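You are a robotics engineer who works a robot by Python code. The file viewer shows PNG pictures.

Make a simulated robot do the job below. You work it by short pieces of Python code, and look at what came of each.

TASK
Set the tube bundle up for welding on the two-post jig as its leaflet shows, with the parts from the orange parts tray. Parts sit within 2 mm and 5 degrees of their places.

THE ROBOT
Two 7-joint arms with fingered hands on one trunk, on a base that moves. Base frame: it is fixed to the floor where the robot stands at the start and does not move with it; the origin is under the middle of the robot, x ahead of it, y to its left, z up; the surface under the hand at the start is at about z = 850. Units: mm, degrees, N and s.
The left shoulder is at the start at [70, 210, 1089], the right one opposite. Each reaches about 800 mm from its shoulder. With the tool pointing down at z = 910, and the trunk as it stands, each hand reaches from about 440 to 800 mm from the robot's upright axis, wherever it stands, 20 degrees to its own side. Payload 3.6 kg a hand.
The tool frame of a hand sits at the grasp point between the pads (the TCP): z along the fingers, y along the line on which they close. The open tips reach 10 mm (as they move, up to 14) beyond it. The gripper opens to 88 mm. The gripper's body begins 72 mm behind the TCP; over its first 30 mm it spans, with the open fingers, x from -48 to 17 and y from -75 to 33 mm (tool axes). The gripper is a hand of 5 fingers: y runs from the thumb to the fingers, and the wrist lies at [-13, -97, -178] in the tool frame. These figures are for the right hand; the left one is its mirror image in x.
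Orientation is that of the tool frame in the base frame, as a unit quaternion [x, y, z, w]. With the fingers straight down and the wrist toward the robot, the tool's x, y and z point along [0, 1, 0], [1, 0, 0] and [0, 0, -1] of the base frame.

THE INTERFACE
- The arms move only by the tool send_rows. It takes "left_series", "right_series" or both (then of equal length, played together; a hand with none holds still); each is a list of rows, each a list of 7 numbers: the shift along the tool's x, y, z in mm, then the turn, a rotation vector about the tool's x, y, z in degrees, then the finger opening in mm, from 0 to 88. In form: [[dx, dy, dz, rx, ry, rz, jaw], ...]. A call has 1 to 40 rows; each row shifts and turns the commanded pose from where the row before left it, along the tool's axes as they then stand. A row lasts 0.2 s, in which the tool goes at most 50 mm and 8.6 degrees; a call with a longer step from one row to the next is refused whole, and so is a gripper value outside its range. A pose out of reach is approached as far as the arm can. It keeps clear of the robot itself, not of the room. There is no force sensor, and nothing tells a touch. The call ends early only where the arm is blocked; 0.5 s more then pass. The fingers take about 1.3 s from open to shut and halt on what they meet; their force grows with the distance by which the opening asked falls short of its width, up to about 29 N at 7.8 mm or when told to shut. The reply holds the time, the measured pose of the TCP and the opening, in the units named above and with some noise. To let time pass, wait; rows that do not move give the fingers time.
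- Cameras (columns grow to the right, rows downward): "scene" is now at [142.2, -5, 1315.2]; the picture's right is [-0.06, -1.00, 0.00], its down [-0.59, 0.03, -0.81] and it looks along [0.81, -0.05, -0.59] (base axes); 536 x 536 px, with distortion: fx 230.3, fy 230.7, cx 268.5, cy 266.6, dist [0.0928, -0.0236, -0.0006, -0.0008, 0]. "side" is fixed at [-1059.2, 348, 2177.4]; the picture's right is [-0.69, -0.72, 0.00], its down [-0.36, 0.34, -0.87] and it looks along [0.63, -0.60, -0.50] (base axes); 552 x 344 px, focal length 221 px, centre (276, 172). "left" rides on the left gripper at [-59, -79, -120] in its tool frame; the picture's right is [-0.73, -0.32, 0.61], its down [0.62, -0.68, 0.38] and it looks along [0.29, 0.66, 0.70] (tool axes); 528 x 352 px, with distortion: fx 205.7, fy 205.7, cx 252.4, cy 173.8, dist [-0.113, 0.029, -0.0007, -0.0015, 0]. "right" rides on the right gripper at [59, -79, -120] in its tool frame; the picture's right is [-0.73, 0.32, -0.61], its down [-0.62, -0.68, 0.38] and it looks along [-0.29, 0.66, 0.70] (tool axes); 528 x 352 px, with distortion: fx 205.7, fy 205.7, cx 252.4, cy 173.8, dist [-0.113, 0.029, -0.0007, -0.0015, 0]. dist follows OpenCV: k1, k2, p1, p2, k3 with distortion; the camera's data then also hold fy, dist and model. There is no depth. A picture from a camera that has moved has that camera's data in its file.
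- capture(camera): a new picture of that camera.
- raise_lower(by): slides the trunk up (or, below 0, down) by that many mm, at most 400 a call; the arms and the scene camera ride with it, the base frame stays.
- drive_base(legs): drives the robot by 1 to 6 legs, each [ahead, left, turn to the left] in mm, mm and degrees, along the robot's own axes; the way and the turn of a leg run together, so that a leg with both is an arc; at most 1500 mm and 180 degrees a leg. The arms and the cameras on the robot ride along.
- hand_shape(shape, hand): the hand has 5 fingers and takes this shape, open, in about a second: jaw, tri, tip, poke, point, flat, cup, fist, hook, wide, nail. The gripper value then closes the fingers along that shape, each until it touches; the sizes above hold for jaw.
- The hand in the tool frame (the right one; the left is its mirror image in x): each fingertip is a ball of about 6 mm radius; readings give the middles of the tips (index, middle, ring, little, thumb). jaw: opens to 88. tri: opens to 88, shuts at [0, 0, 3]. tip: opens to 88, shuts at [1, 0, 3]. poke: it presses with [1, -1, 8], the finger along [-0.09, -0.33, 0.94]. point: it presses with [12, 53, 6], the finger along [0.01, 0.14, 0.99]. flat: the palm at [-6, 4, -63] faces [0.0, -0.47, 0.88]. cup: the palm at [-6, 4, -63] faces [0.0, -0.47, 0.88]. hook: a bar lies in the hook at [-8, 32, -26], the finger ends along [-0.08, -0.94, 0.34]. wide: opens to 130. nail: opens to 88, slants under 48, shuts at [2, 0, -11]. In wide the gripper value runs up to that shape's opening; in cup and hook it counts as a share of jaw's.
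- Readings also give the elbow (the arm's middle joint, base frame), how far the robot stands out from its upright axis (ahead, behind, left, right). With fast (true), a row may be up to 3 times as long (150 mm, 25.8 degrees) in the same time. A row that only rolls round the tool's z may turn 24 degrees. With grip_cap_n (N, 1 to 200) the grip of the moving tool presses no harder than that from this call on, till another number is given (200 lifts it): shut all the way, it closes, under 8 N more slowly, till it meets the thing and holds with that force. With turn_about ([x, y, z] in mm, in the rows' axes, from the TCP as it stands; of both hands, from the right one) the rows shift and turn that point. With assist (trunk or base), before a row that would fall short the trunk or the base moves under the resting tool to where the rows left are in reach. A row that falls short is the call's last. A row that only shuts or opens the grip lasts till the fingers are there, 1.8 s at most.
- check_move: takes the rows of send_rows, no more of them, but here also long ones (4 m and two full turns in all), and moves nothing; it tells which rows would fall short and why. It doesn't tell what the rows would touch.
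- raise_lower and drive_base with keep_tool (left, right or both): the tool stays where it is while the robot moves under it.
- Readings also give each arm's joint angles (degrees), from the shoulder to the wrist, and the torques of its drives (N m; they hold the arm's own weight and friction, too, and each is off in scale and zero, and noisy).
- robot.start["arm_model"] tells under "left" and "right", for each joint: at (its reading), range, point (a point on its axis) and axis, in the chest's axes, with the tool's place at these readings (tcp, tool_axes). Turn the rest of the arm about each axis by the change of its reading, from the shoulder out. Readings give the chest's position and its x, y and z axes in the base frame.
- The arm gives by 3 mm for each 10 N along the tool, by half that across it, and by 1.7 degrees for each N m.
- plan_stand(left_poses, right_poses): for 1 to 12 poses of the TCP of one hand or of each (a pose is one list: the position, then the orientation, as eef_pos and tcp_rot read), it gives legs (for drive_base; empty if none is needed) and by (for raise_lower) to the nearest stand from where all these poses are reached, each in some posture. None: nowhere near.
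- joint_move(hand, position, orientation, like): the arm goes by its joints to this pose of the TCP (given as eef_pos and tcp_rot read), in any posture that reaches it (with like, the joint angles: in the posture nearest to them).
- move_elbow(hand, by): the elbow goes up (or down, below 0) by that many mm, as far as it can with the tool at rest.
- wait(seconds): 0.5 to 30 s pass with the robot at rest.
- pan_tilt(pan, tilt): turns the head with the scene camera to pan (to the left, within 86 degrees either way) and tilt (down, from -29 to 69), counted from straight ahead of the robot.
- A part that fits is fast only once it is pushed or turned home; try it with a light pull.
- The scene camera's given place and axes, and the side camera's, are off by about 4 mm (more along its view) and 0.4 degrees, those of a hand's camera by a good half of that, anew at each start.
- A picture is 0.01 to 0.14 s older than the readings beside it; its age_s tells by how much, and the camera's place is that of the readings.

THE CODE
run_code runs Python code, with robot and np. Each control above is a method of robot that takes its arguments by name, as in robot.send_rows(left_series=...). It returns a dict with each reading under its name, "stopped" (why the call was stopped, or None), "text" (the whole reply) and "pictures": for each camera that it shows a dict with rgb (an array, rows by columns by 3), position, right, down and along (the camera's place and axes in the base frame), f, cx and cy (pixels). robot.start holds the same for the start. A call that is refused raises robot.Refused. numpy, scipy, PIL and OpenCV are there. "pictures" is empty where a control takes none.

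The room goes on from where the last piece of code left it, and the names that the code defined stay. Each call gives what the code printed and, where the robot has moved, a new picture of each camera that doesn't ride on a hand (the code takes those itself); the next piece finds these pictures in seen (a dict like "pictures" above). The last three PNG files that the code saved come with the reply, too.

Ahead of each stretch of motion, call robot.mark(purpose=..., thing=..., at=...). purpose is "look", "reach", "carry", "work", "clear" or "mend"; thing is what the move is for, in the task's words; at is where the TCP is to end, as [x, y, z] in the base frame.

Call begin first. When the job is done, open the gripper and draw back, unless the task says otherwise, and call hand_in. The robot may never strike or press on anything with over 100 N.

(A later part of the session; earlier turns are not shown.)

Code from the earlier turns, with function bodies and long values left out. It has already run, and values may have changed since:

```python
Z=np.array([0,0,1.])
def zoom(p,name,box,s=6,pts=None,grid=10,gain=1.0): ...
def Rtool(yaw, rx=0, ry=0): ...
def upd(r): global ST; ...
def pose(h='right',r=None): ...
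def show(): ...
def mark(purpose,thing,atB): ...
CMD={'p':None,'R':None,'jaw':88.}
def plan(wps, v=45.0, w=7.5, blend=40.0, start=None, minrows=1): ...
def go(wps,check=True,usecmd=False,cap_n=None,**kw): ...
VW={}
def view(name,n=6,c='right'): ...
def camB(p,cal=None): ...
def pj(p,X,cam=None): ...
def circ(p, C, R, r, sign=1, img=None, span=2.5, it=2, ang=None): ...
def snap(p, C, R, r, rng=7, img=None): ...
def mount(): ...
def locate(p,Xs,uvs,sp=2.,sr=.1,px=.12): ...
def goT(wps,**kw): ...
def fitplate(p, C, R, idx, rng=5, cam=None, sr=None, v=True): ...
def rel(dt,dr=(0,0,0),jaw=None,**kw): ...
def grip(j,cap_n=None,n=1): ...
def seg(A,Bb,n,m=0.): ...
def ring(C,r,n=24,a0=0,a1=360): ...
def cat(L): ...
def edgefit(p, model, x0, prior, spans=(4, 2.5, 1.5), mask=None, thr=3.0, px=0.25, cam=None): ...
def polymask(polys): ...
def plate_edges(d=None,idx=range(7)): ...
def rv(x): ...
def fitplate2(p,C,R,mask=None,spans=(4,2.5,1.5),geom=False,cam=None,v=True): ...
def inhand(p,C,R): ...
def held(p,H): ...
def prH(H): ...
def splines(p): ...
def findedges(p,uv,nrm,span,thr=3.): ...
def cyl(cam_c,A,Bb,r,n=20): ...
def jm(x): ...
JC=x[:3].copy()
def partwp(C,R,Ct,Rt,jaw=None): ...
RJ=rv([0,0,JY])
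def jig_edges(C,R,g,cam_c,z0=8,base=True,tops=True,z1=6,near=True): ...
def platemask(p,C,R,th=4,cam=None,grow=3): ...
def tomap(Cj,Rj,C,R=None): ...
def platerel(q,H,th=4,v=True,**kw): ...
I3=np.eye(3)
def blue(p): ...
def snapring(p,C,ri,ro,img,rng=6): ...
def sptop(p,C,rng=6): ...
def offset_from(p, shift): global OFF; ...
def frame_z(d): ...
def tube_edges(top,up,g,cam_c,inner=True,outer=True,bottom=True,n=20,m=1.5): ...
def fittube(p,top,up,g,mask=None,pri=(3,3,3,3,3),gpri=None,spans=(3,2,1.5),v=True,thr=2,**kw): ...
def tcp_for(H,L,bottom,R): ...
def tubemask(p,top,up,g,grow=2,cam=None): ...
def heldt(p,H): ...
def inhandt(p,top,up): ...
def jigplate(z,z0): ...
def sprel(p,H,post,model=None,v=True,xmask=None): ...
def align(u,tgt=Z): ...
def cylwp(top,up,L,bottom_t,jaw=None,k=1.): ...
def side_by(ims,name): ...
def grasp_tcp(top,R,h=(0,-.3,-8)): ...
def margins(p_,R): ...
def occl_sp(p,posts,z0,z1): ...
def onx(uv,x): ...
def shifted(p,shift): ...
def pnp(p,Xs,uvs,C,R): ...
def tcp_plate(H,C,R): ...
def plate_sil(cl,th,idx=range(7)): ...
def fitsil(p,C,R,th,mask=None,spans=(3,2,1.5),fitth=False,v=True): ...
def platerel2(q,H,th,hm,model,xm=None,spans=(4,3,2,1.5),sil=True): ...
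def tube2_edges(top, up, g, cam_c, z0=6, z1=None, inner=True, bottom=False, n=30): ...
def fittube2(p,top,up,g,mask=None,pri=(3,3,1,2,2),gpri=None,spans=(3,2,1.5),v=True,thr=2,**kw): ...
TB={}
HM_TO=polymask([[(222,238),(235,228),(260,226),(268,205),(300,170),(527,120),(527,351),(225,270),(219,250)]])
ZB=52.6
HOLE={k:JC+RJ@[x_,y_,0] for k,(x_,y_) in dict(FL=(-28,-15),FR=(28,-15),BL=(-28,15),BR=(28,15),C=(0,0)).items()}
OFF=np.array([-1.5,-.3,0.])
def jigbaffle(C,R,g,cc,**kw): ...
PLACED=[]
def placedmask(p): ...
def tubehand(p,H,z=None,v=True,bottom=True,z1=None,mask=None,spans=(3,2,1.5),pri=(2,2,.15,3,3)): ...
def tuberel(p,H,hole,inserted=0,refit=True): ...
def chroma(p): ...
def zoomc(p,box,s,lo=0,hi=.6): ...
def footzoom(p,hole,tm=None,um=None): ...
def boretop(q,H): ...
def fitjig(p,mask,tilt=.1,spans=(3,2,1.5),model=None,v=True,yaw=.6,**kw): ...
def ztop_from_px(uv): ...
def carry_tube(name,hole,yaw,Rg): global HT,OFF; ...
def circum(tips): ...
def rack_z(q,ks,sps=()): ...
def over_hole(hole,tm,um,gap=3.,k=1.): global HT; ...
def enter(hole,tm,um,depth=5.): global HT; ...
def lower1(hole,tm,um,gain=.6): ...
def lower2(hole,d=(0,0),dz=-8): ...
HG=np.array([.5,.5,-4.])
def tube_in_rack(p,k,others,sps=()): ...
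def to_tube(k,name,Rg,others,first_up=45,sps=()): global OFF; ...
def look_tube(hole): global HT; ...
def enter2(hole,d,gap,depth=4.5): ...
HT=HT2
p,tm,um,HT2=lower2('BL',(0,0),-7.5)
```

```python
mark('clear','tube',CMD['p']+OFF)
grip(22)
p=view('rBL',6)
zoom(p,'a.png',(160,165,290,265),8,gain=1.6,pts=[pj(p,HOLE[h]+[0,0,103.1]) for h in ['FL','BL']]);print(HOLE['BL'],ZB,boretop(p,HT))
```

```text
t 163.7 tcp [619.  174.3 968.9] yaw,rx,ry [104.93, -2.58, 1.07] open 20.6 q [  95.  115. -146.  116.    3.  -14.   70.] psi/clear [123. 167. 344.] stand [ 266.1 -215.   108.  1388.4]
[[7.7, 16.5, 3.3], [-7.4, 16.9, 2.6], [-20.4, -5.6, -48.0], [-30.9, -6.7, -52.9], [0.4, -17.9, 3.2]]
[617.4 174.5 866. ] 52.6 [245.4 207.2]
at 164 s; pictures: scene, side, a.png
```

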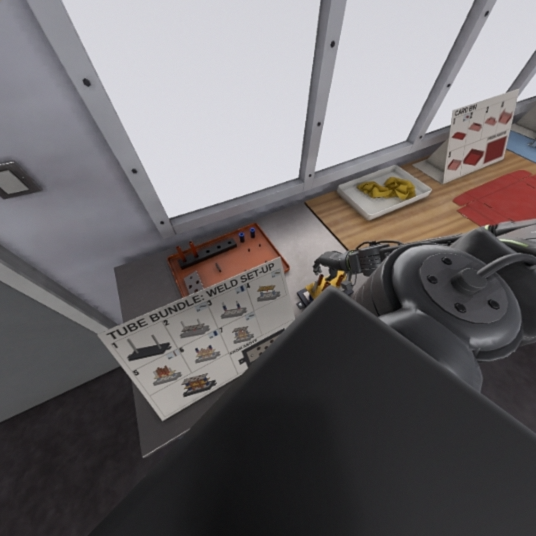

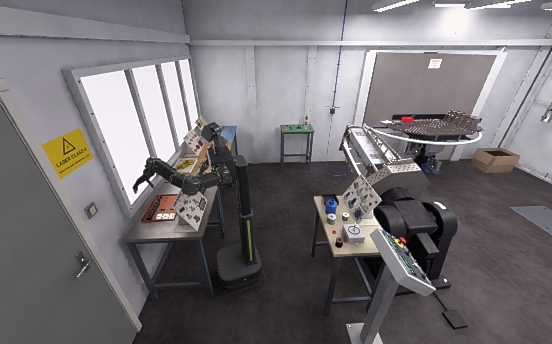

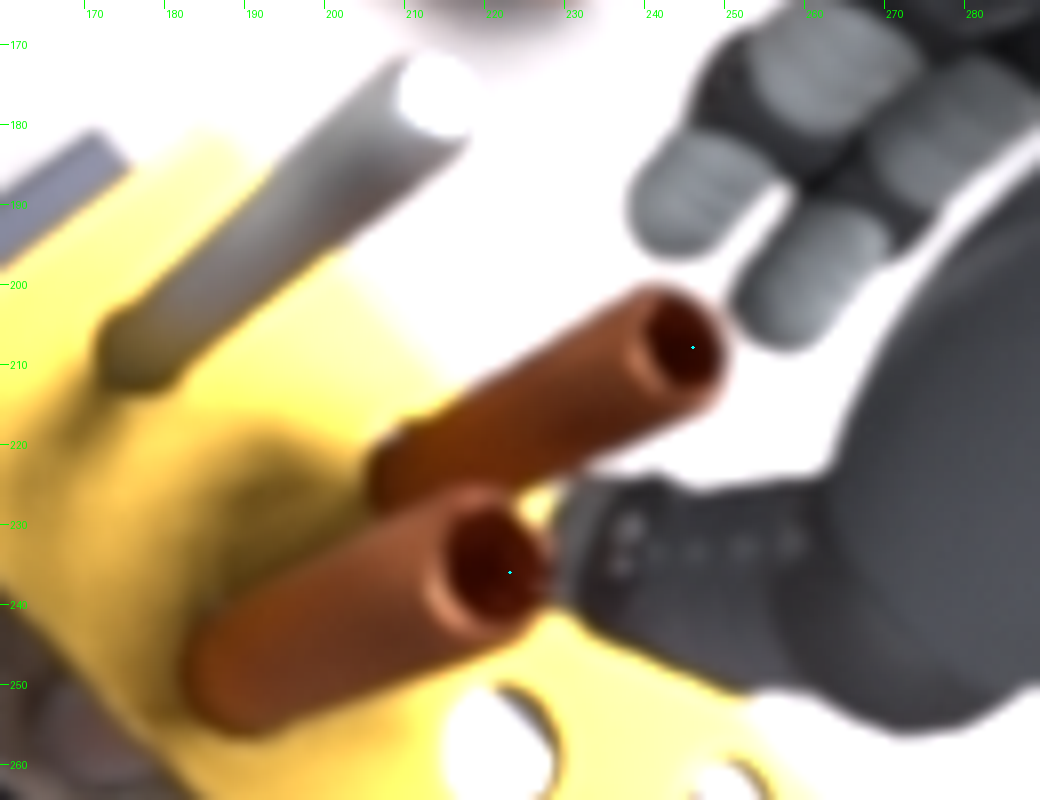

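```python
PLACED.append('BL')
Rg=Rtool(100)
p,HT,i=to_tube(2,'tube',Rg,[1])
zoom(p,'a.png',(140,150,300,290),7,i['uv'],gain=1.3)
```

```text
rows 15 err [-1.6, 1.74, -1.6] [0.05, 0.15, -0.25]
t 168.0 tcp [287.9 510.5 951.9] yaw,rx,ry [99.75, -0.08, 0.14] open 30.1 q [  72.   23. -115.   44.   63.  -28.   60.] psi/clear [114.  92. 122.] stand [ 264.8 -213.   108.  1390. ]
n 2 corr [-0.75, -0.36, -0.27] rms 0.1 top z in tool -4.94
in tool [1.48, -0.61, -4.94] [0.13, 0.08]
at 168 s; pictures: scene, side, a.png
```

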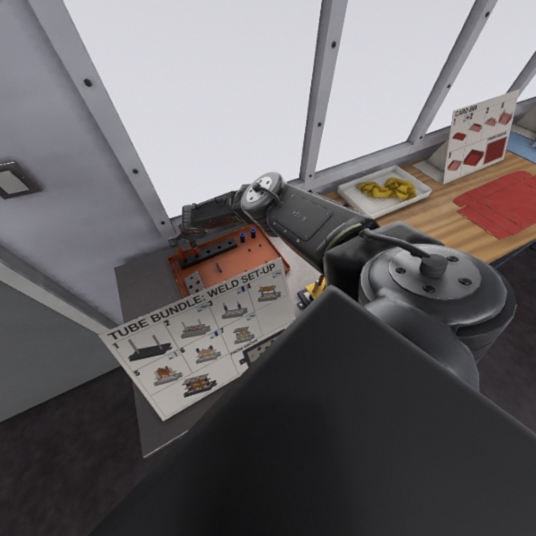

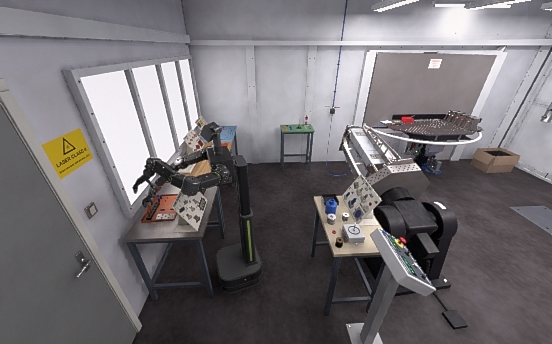

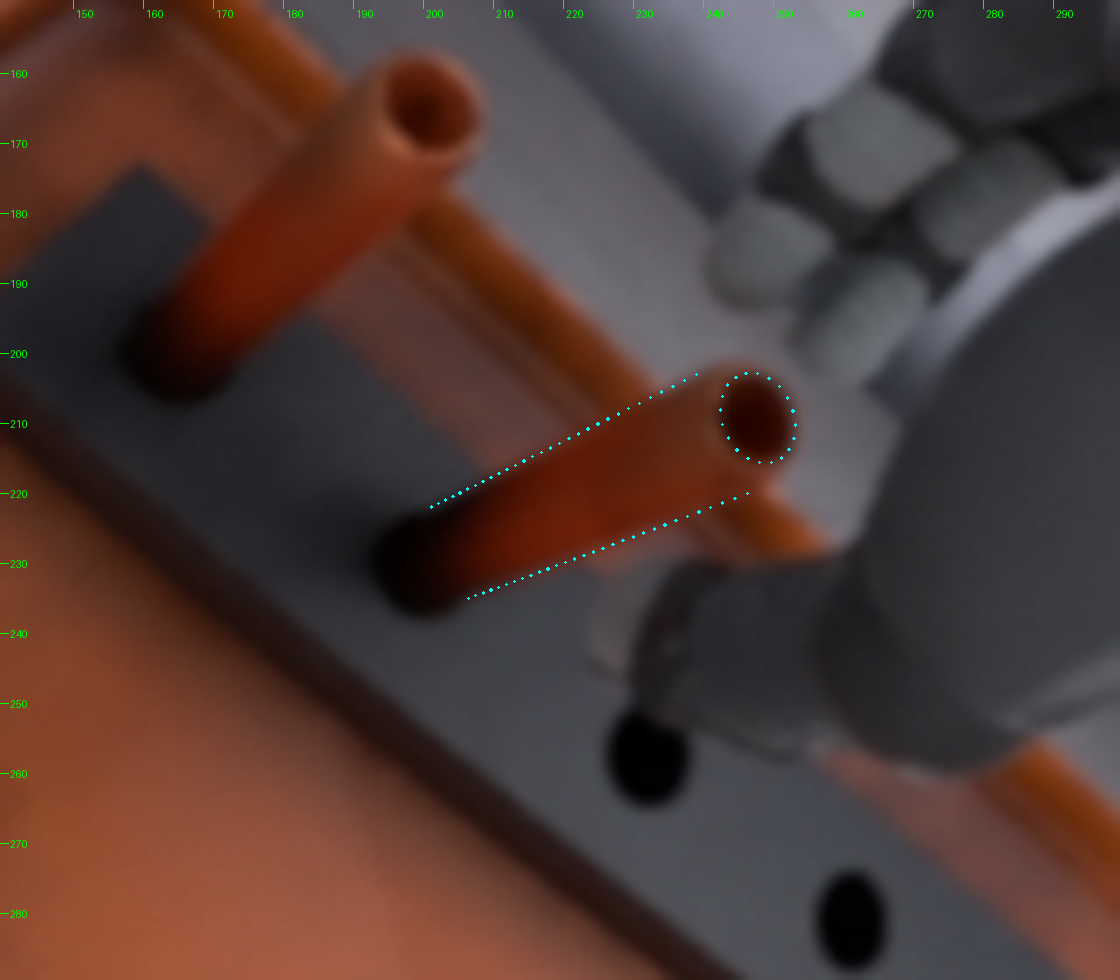

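```python
grip(0,8)
p=view('gg2',6);zt=rack_z(p,[1]);ZT=(zt+HT[0][2])/2+.3;b=boretop(p,HT);print(ZT,b,ztop_from_px(b),circum(p['tips']))
zoom(p,'a.png',(140,150,300,290),7,gain=1.5)
```

```text
t 169.6 tcp [287.8 510.4 952.2] yaw,rx,ry [99.75, -0.08, 0.14] open 1.2 q [  72.   23. -115.   44.   63.  -28.   60.] psi/clear [114.  92. 122.] stand [ 264.8 -213.1  108.  1390. ]
[[7.9, 9.0, 4.1], [-7.5, 5.4, 3.9], [-20.7, -5.4, -48.3], [-29.8, -7.0, -52.7], [-0.4, -10.4, 3.0]]
n 1 corr [-0.59, -0.33, -0.23] rms 0.0 top z in tool -4.7
-4.519337352616016 [247.9 208.2] -3.2417415730337114 [1.9 0.1]
at 170 s; pictures: scene, side, a.png
```

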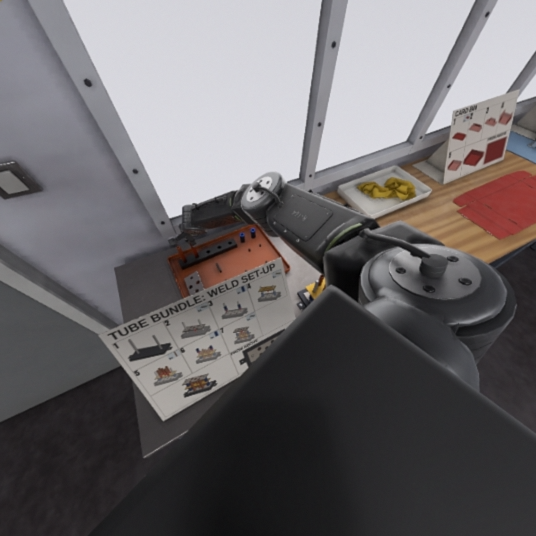

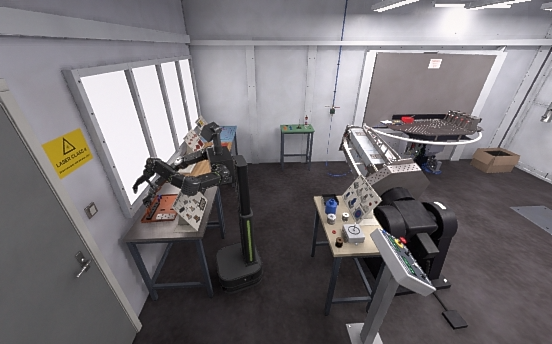

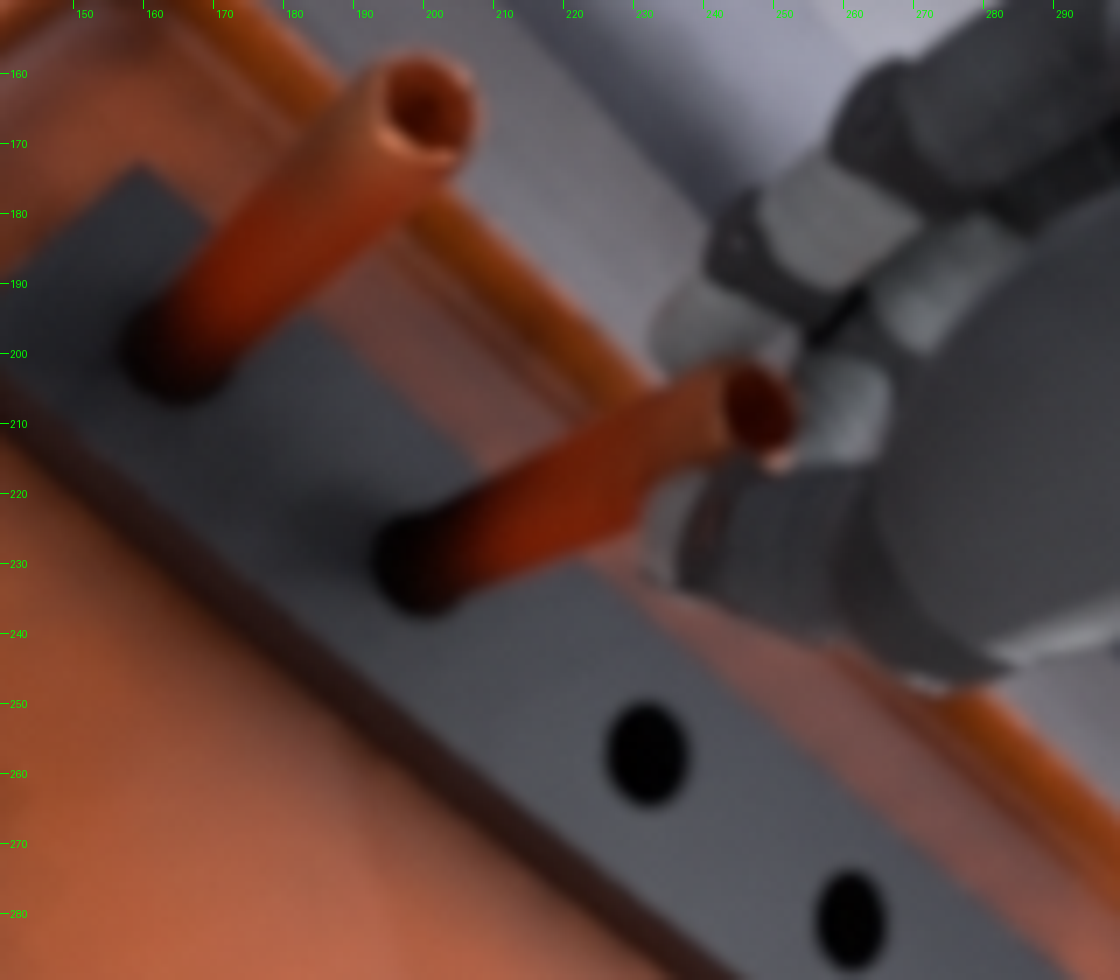

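```python
p,tm,um=carry_tube('tube','BR',75,Rg)
```

```text
rows 18 err [-2.49, -1.01, -0.82] [-0.2, -0.16, 0.17]
t 174.5 tcp [ 683.3  183.1 1026.5] yaw,rx,ry [75.17, 0.15, -0.21] open 0.9 q [  86.  121. -127.  123.   22.  -34.   74.] psi/clear [116. 189. 343.] stand [ 267.4 -214.6  108.  1386.7]
bore [247.6 205.2] z by px -4.43 z used -4.52 circum [3. 1.]
  tube in tool [2.82, 2.4, -4.44] [2.42, 6.0] r [6.72, 4.92] n 87 med 0.066
jig shift [0.38, 0.81, -0.68, -0.05] n 266 med 0.198
  foot rel hole [10.83, 0.21, 11.91] top [8.8, 11.86, 113.53] at baffle [11.07, -1.16] tilt [-1.14, 6.52]
at 174 s; pictures: scene, side, a.png
```

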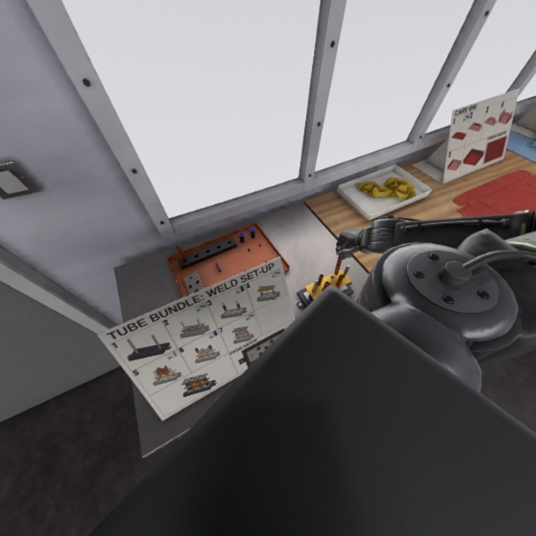

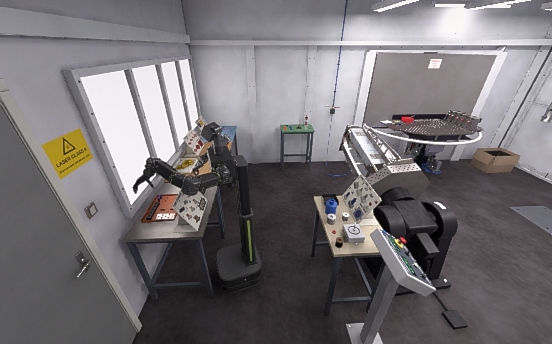

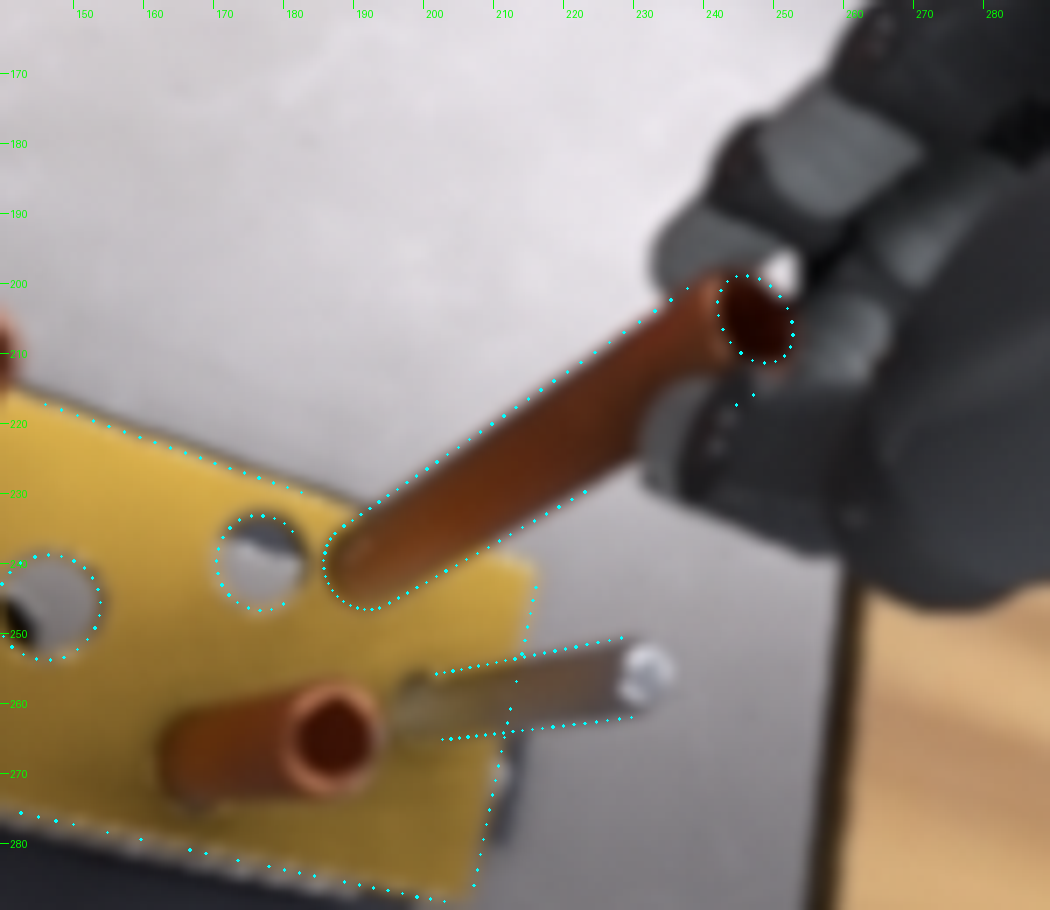

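```python
p,tm,um,HT2=over_hole('BR',tm,um)
```

```text
rows 5 err [-1.36, 1.54, -0.85] [-0.12, 0.11, -0.08]
t 175.8 tcp [ 675.6  174.3 1017.9] yaw,rx,ry [74.76, -5.87, 2.88] open 1.1 q [  95.  128. -137.  124.    9.  -31.   78.] psi/clear [113. 194. 344.] stand [ 267.3 -215.   108.  1386.7]
[247.7 205.1]
  tube in tool [2.78, 2.53, -4.44] [3.27, 5.77] r [6.71, 4.72] n 71 med 0.048
jig shift [-1.02, -1.17, -1.3, -0.16] n 253 med 0.225
  foot rel hole [1.3, 0.76, 2.85] top [0.6, 0.76, 105.15] at baffle [1.32, 0.76] tilt [-0.39, -0.0]
at 176 s; pictures: scene, side, a.png
```

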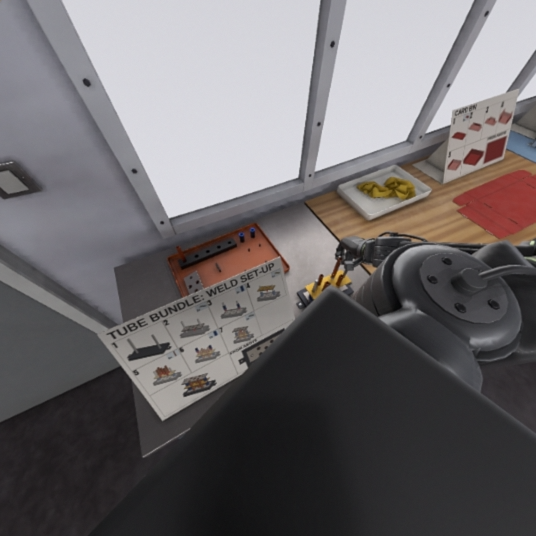

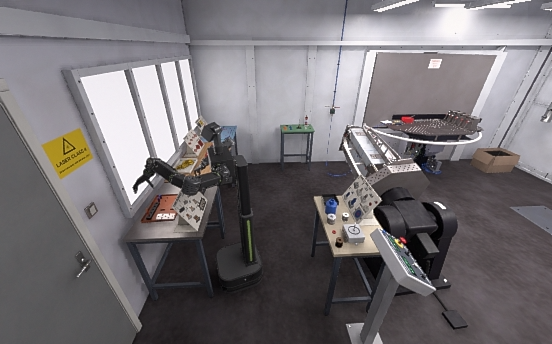

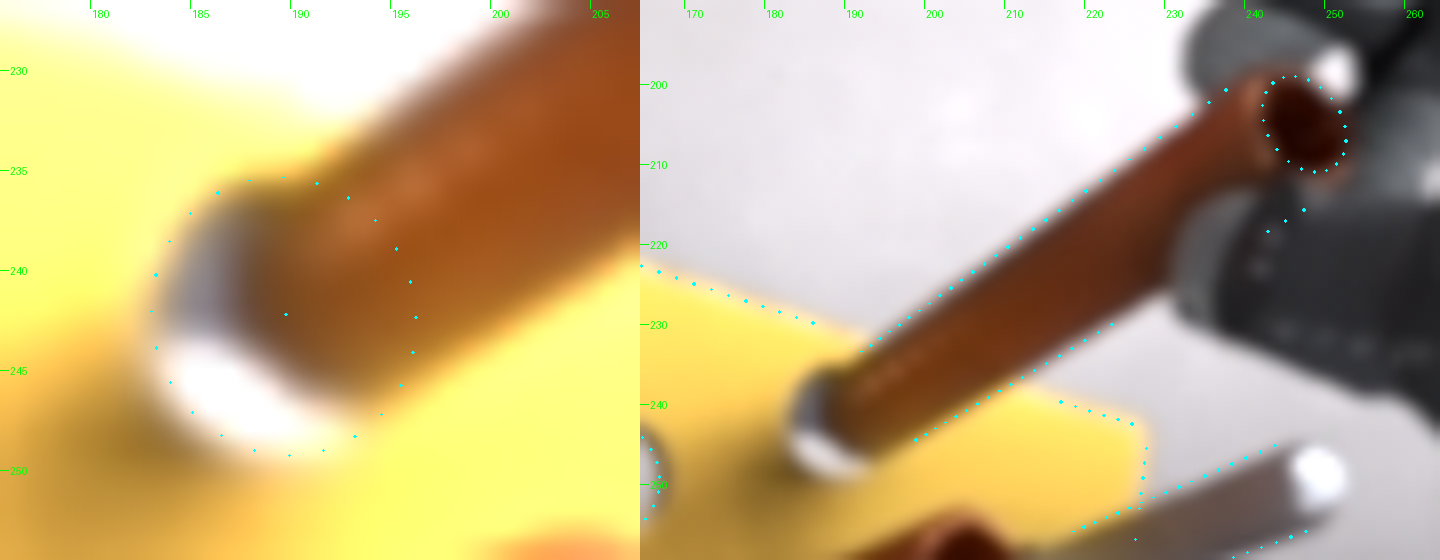

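```python
HT=HT2
p,tm,um,HT2=enter2('BR',(-1.0,-.6),2.85)
```

```text
rows 4 err [-2.42, -0.05, 0.1] [-0.17, 0.34, -0.17]
t 176.9 tcp [ 673.5  172.1 1011.5] yaw,rx,ry [74.65, -5.76, 3.08] open 1.2 q [  96.  129. -139.  124.    8.  -31.   79.] psi/clear [112. 192. 344.] stand [ 267.3 -215.   108.  1386.7]
bore [247.7 205.1] [247.5 205.2]
  tube in tool [2.83, 2.4, -4.44] [3.29, 5.76] r [6.72, 4.65] n 71 med 0.049
jig shift [0.32, -0.04, -1.83, -0.19] n 256 med 0.199
  foot rel hole [-1.24, -0.93, -3.16] top [-1.88, -0.99, 99.14] at baffle [-1.26, -0.93] tilt [-0.36, -0.04]
at 177 s; pictures: scene, side, a.png
```

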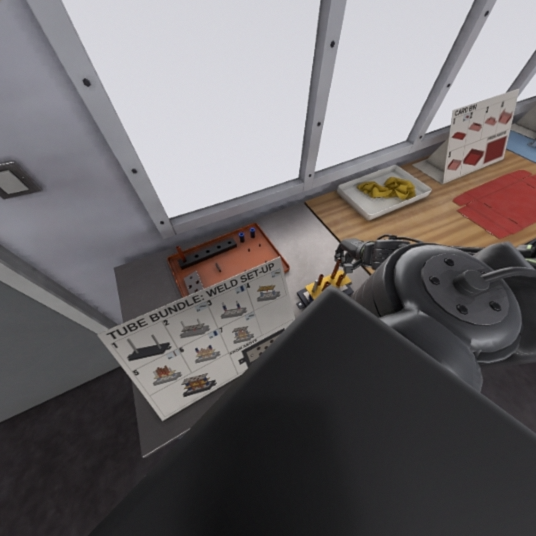

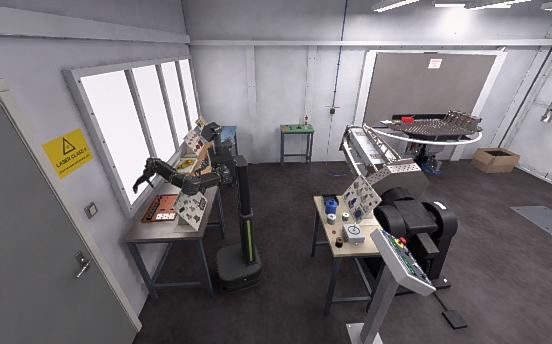

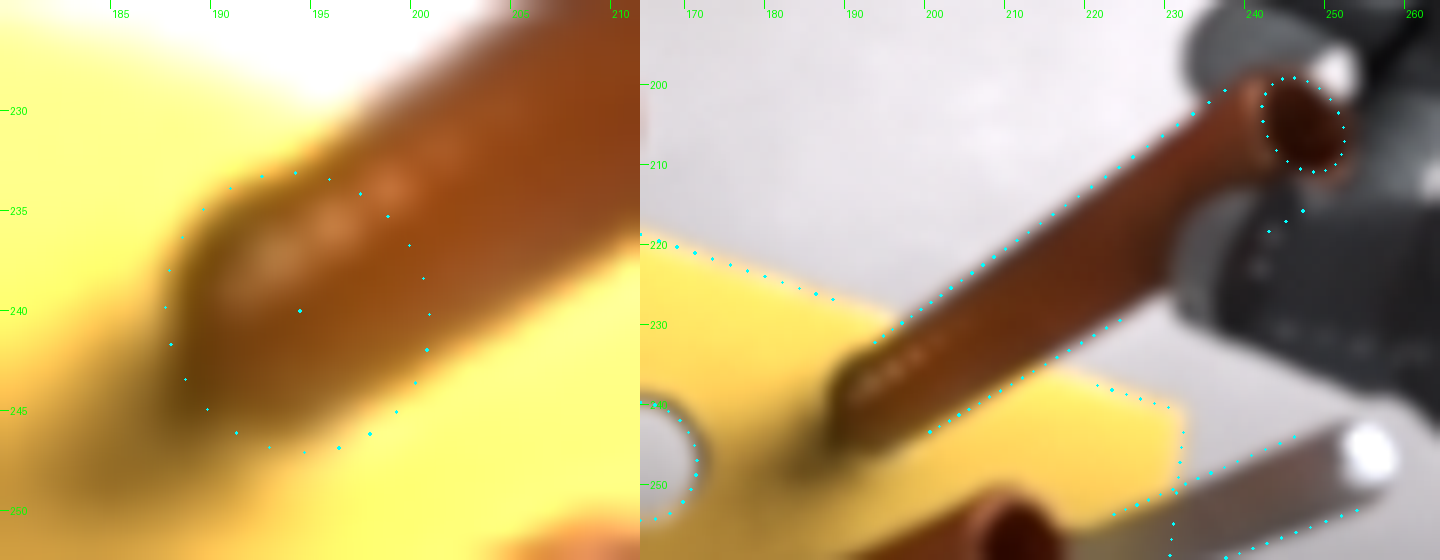

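```python
HT=HT2
p,tm,um,HT2=lower1('BR',tm,um,.6)
```

```text
rows 5 err [-1.43, -0.65, -0.26] [0.11, 0.15, 0.18]
t 178.4 tcp [675.6 172.1 971.3] yaw,rx,ry [75.01, -6.08, 2.97] open 1.6 q [  92.  116. -148.  116.  -18.  -31.  112.] psi/clear [128. 181. 347.] stand [ 266.4 -215.8  108.  1391.3]
bore [248.2 205.4]
  tube in tool [2.37, 2.63, -4.47] [1.64, 6.18] r [6.76, 4.81] n 62 med 0.074
jig shift [-0.85, 0.49, -1.93, 0.07] n 209 med 0.174
  foot rel hole [-0.74, -0.14, -42.19] top [1.4, -0.81, 60.09] at baffle [0.14, -0.42] tilt [1.2, -0.38]
at 178 s; pictures: scene, side, a.png
```

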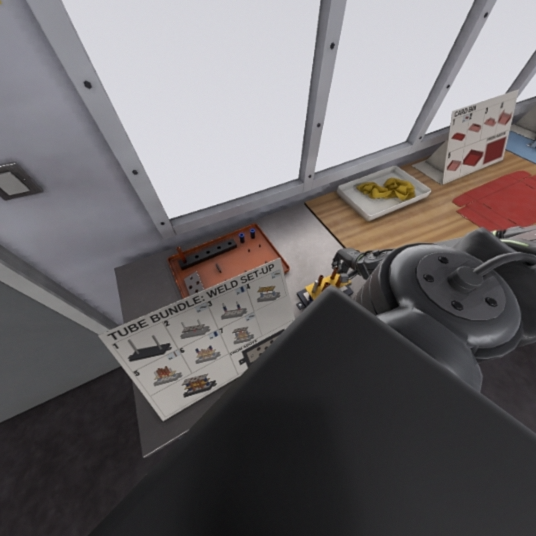

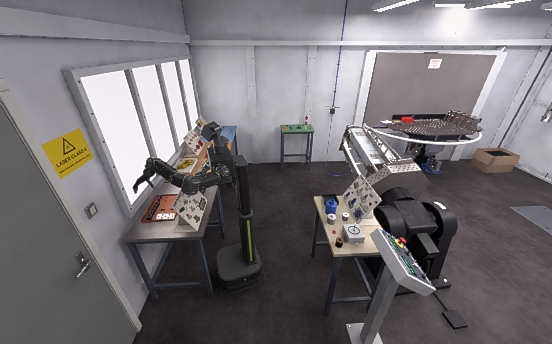

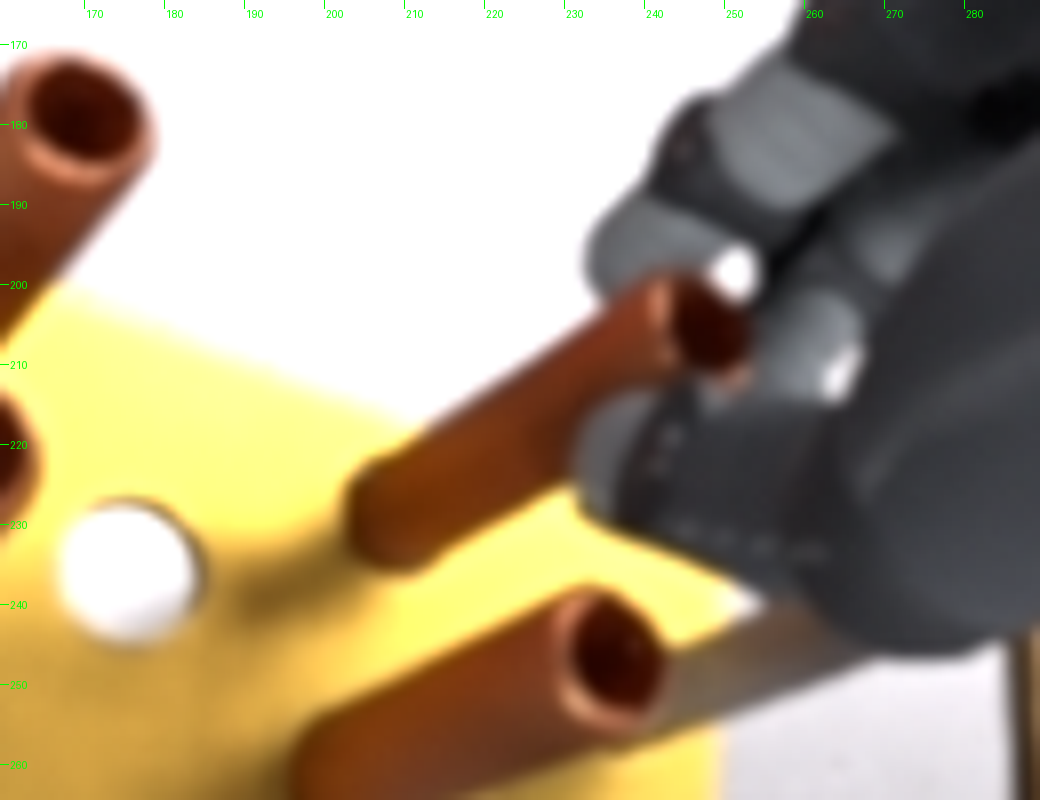

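```python
HT=HT2
p,tm,um,HT2=lower2('BR',(-.5,.2),-7.5)
```

```text
rows 4 err [-1.81, 0.63, 0.14] [0.13, 0.04, 0.17]
t 179.9 tcp [674.7 173.6 964.2] yaw,rx,ry [75.01, -6.14, 2.87] open 1.1 q [  87.  111. -148.  115.  -25.  -33.  124.] psi/clear [136. 177. 345.] stand [ 266.2 -215.3  108.  1391.3]
bore [248.2 205.4] [248.1 205.6] [[7.7, 10.3, 5.8], [-7.9, 4.2, 3.4], [-20.6, -2.9, -54.4], [-31.2, -5.1, -59.1], [-0.1, -9.3, 2.5]]
  tube in tool [2.12, 2.55, -4.48] [2.1, 6.09] r [6.81, 5.0] n 56 med 0.078
jig shift [0.33, -0.26, -3.1, 0.04] n 205 med 0.193
  foot rel hole [-1.2, -0.96, -49.3] top [-0.06, -1.47, 52.99] at baffle [-0.65, -1.21] tilt [0.64, -0.28]
at 180 s; pictures: scene, side, a.png
```

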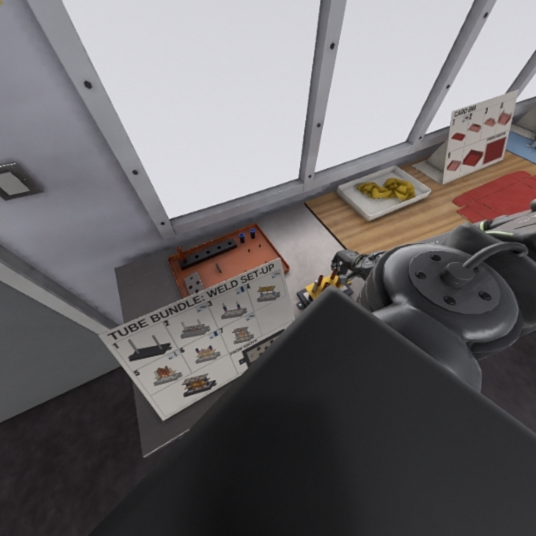

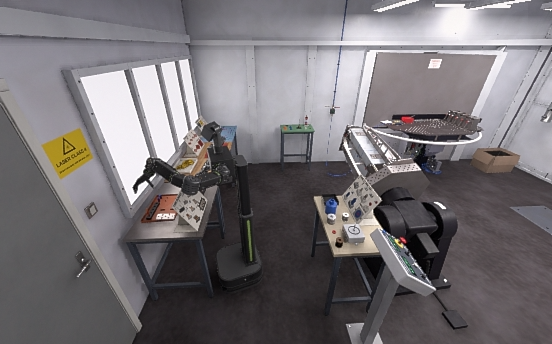

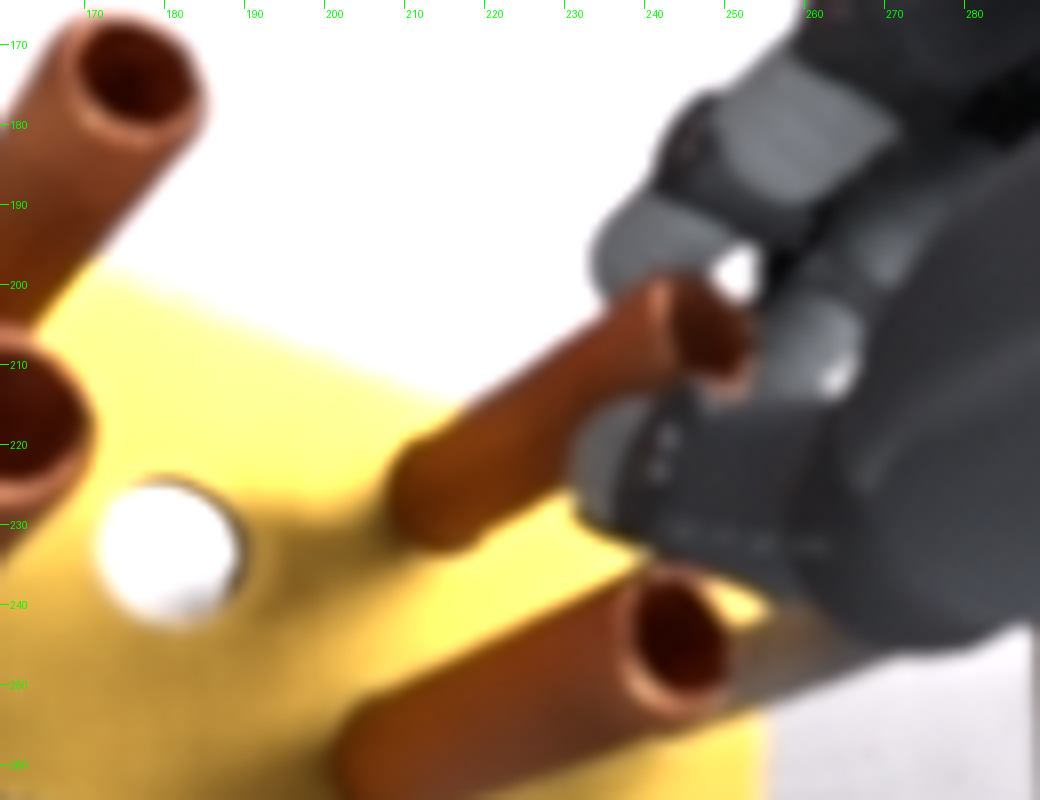

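```python
mark('clear','tube',CMD['p']+OFF)
grip(24)
PLACED.append('BR')
p=view('rBR',8)
def tops(p,names,xm=None):
    mk=HM_TO|placedmask(p)
    if xm is not None: mk=mk|xm
    Cj,Rj,ij=fitjig(p,mk,.1,model=jigbaffle,spans=(4,3,2,1.5));Q=Rj@RJ.T
    out={};uv=[]
    for h in names:
        X=Cj+Q@(HOLE[h]+[0,0,103.1]-JC)
        try:
            c=circ(p,snap(p,X,I3,4.5,4),I3,4.5)
        except Exception as e: c=None
        if c is None: print(h,'none');continue
        px=pj(p,c[0]);o,d=camB(p)[0],None
        d=c[0]-o;d/=np.linalg.norm(d)
        # closest approach of ray to the hole's axis
        A=np.stack([d,-Q@Z],1);s=np.linalg.lstsq(A,X-o,rcond=None)[0];res=(o+d*s[0])-(X+Q@Z*s[1])
        print(h,'top height',round(103.1+s[1],2),'side',res.round(2).tolist(),'px',px.round(1));uv.append(px);uv.append(pj(p,X))
    return np.vstack([ij['uv']]+uv)
uv=tops(p,PLACED)
zoom(p,'a.png',(110,140,290,300),6,uv,gain=1.2)
```

```text
t 181.7 tcp [672.8 174.7 965.1] yaw,rx,ry [74.91, -5.98, 2.92] open 25.4 q [  87.  110. -147.  115.  -24.  -33.  124.] psi/clear [135. 175. 343.] stand [ 266.  -212.8  108.  1391.3]
[[6.3, 17.8, 3.5], [-8.3, 18.2, 3.5], [-21.8, -5.6, -47.0], [-30.4, -6.3, -52.1], [1.2, -17.6, 2.0]]
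jig shift [-0.98, 0.51, -1.42, 0.02] n 194 med 0.208
FL top height 103.31 side [0.39, -0.16, 0.0] px [158.9 224.6]
FR top height 100.65 side [1.54, -2.78, 0.0] px [243.2 256.5]
BL top height 104.09 side [0.49, -0.12, 0.0] px [174.9 179.5]
BR top height 103.43 side [-0.03, 0.03, -0.0] px [247.  210.1]
at 182 s; pictures: scene, side, a.png
```

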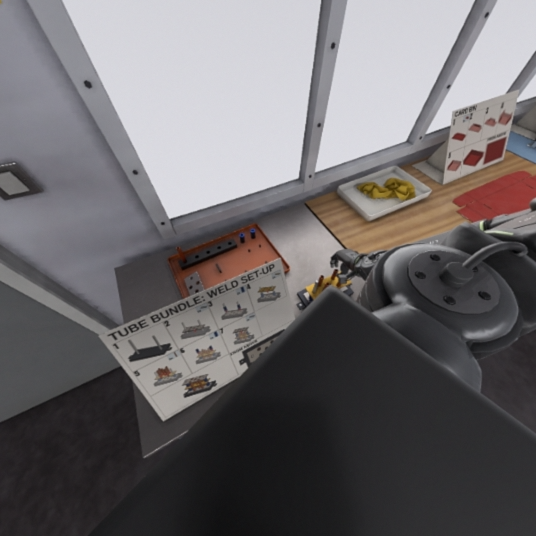

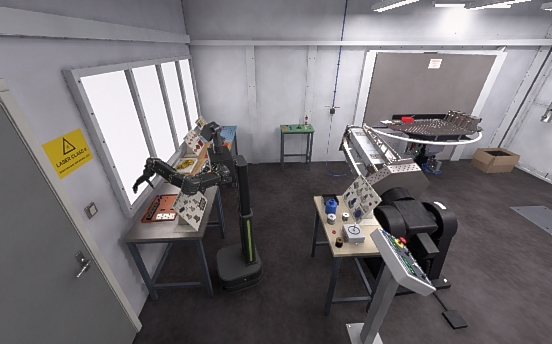

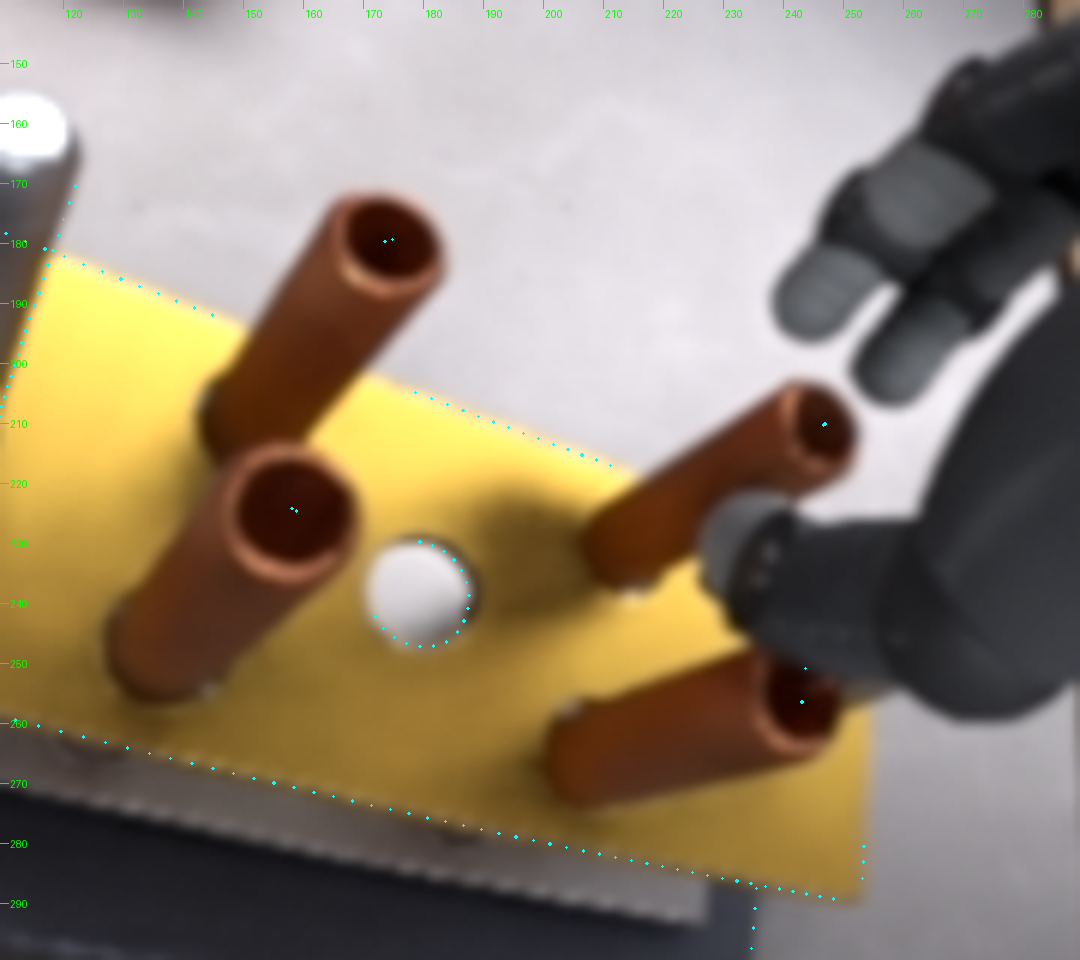

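```python
def to_tube2(k,name,Rg,others,pre,first_up=45,sps=(),dry=False):
    global OFF
    g=grasp_tcp(TB[k],Rg,HG)
    c0=CMD['p'].copy();OFF=np.array([-3.6,-.5,-1.5]);c1=c0+OFF+CMD['R']@np.array(pre,float)
    wps=[(c1,CMD['R'],20),(c1+[0,0,6],CMD['R'],None),(c1+[0,0,first_up],CMD['R'],None),([(c0[0]+g[0])/2+25,330,1025],Rtool(92),34),(g+[0,-4,42],Rg,34),(g,Rg,30)]
    if dry:
        rows,Pk,Rk,j=plan([(np.array(p,float)-OFF,R,j) for p,R,j in wps],start=(CMD['p'],CMD['R']),v=42,blend=20)
        print(np.round(rows,1));print(robot.check_move(right_series=rows)['text']);return
    mark('reach',name,g)
    goT(wps,v=42,blend=20)
    p=view('g%d'%k,4);H,i=tube_in_rack(p,k,others,sps);return p,H,i
to_tube2(1,'tube',Rg,[],(0,3.5,0),dry=True)
```

```text
[[  0.7   5.1 -15.3   0.    0.    0.   20. ]
 [ 14.    8.7 -28.7   0.3  -0.1  -0.9  20.8]
 [ 36.4  17.1   0.1   1.1  -0.3  -2.8  23.1]
 [ 35.6  18.8   0.    1.   -0.3  -2.8  25.4]
 [ 34.6  20.5  -0.5   1.   -0.3  -2.8  27.7]
 [ 33.6  22.2  -1.1   1.   -0.3  -2.8  30. ]
 [ 32.5  23.7  -1.7   1.   -0.3  -2.8  32.3]
 [ 31.8  24.7  -0.4   0.8  -0.2  -2.4  34. ]
 [ 31.8  24.4   4.    0.    0.   -1.1  34. ]
 [ 31.3  24.9   4.2   0.    0.   -1.1  34. ]
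 [ 30.9  25.5   4.2   0.    0.   -1.1  34. ]
 [ 30.4  26.1   4.2   0.    0.   -1.1  34. ]
 [ 29.9  26.7   4.2   0.    0.   -1.1  34. ]
 [ 29.4  27.2   4.2   0.    0.   -1.1  34. ]
 [ 28.2  27.4   6.8   0.    0.   -1.1  34. ]
 [  5.2   8.   25.8   0.    0.   -0.1  31.4]
 [ -0.2   1.3  14.3   0.    0.    0.   30. ]]
every row is in reach
right fingertips at the last pose, as now bent (base frame): [[796.0, 122.0, 951.0], [809.0, 115.0, 951.0], [807.0, 87.0, 1000.0], [815.0, 82.0, 1005.0], [782.0, 89.0, 951.0]]
at 182 s; pictures: scene, side
```

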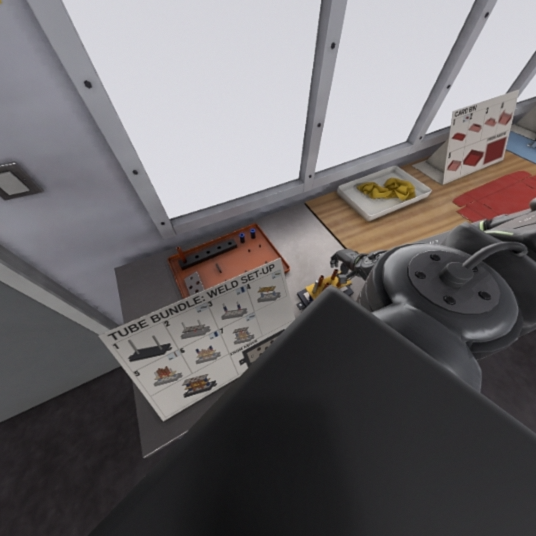

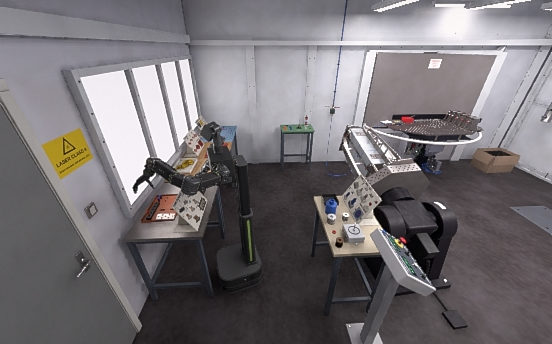

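```python
g=grasp_tcp(TB[1],Rg,HG);mark('reach','tube',g)
OFF=np.array([-3.6,-.3,-1.8]);R0=CMD['R'];c1=CMD['p']+R0@np.array([0,3.,-1.]);CMD['jaw']=20.
wps=[(c1+OFF+[0,0,48],R0,None),([(c1[0]+g[0])/2+25,330,1025],Rtool(92),34),(g+[0,-4,42],Rg,34),(g,Rg,30)]
rows,Pk,Rk,j=plan([(np.array(p_,float)-OFF,R,j) for p_,R,j in wps],start=(c1,R0),v=42,blend=20)
rows=[[0,3.,-1.,0,0,0,20.]]+rows
c=robot.check_move(right_series=rows);assert c['text'].startswith('every row is in reach'),c['text']
upd(robot.send_rows(right_series=rows));CMD.update(p=Pk[-1],R=Rk[-1],jaw=j);show();print(pose()[0]-Pk[-1])
p=view('g1',6);HT,i=tube_in_rack(p,1,[])
zoom(p,'a.png',(140,150,300,290),7,i['uv'],gain=1.3)
```

```text
t 186.7 tcp [243.8 505.7 953.8] yaw,rx,ry [100.12, -0.16, 0.28] open 30.5 q [  68.   18. -102.   39.   56.  -34.   56.] psi/clear [97. 76. 98.] stand [ 265.3 -213.3  108.  1389.3]
[-0.4  0.2 -0. ]
n 1 corr [0.1, -1.16, -0.81] rms 0.0 top z in tool -2.69
in tool [3.56, 2.11, -2.67] [0.13, 0.23]
at 187 s; pictures: scene, side, a.png
```

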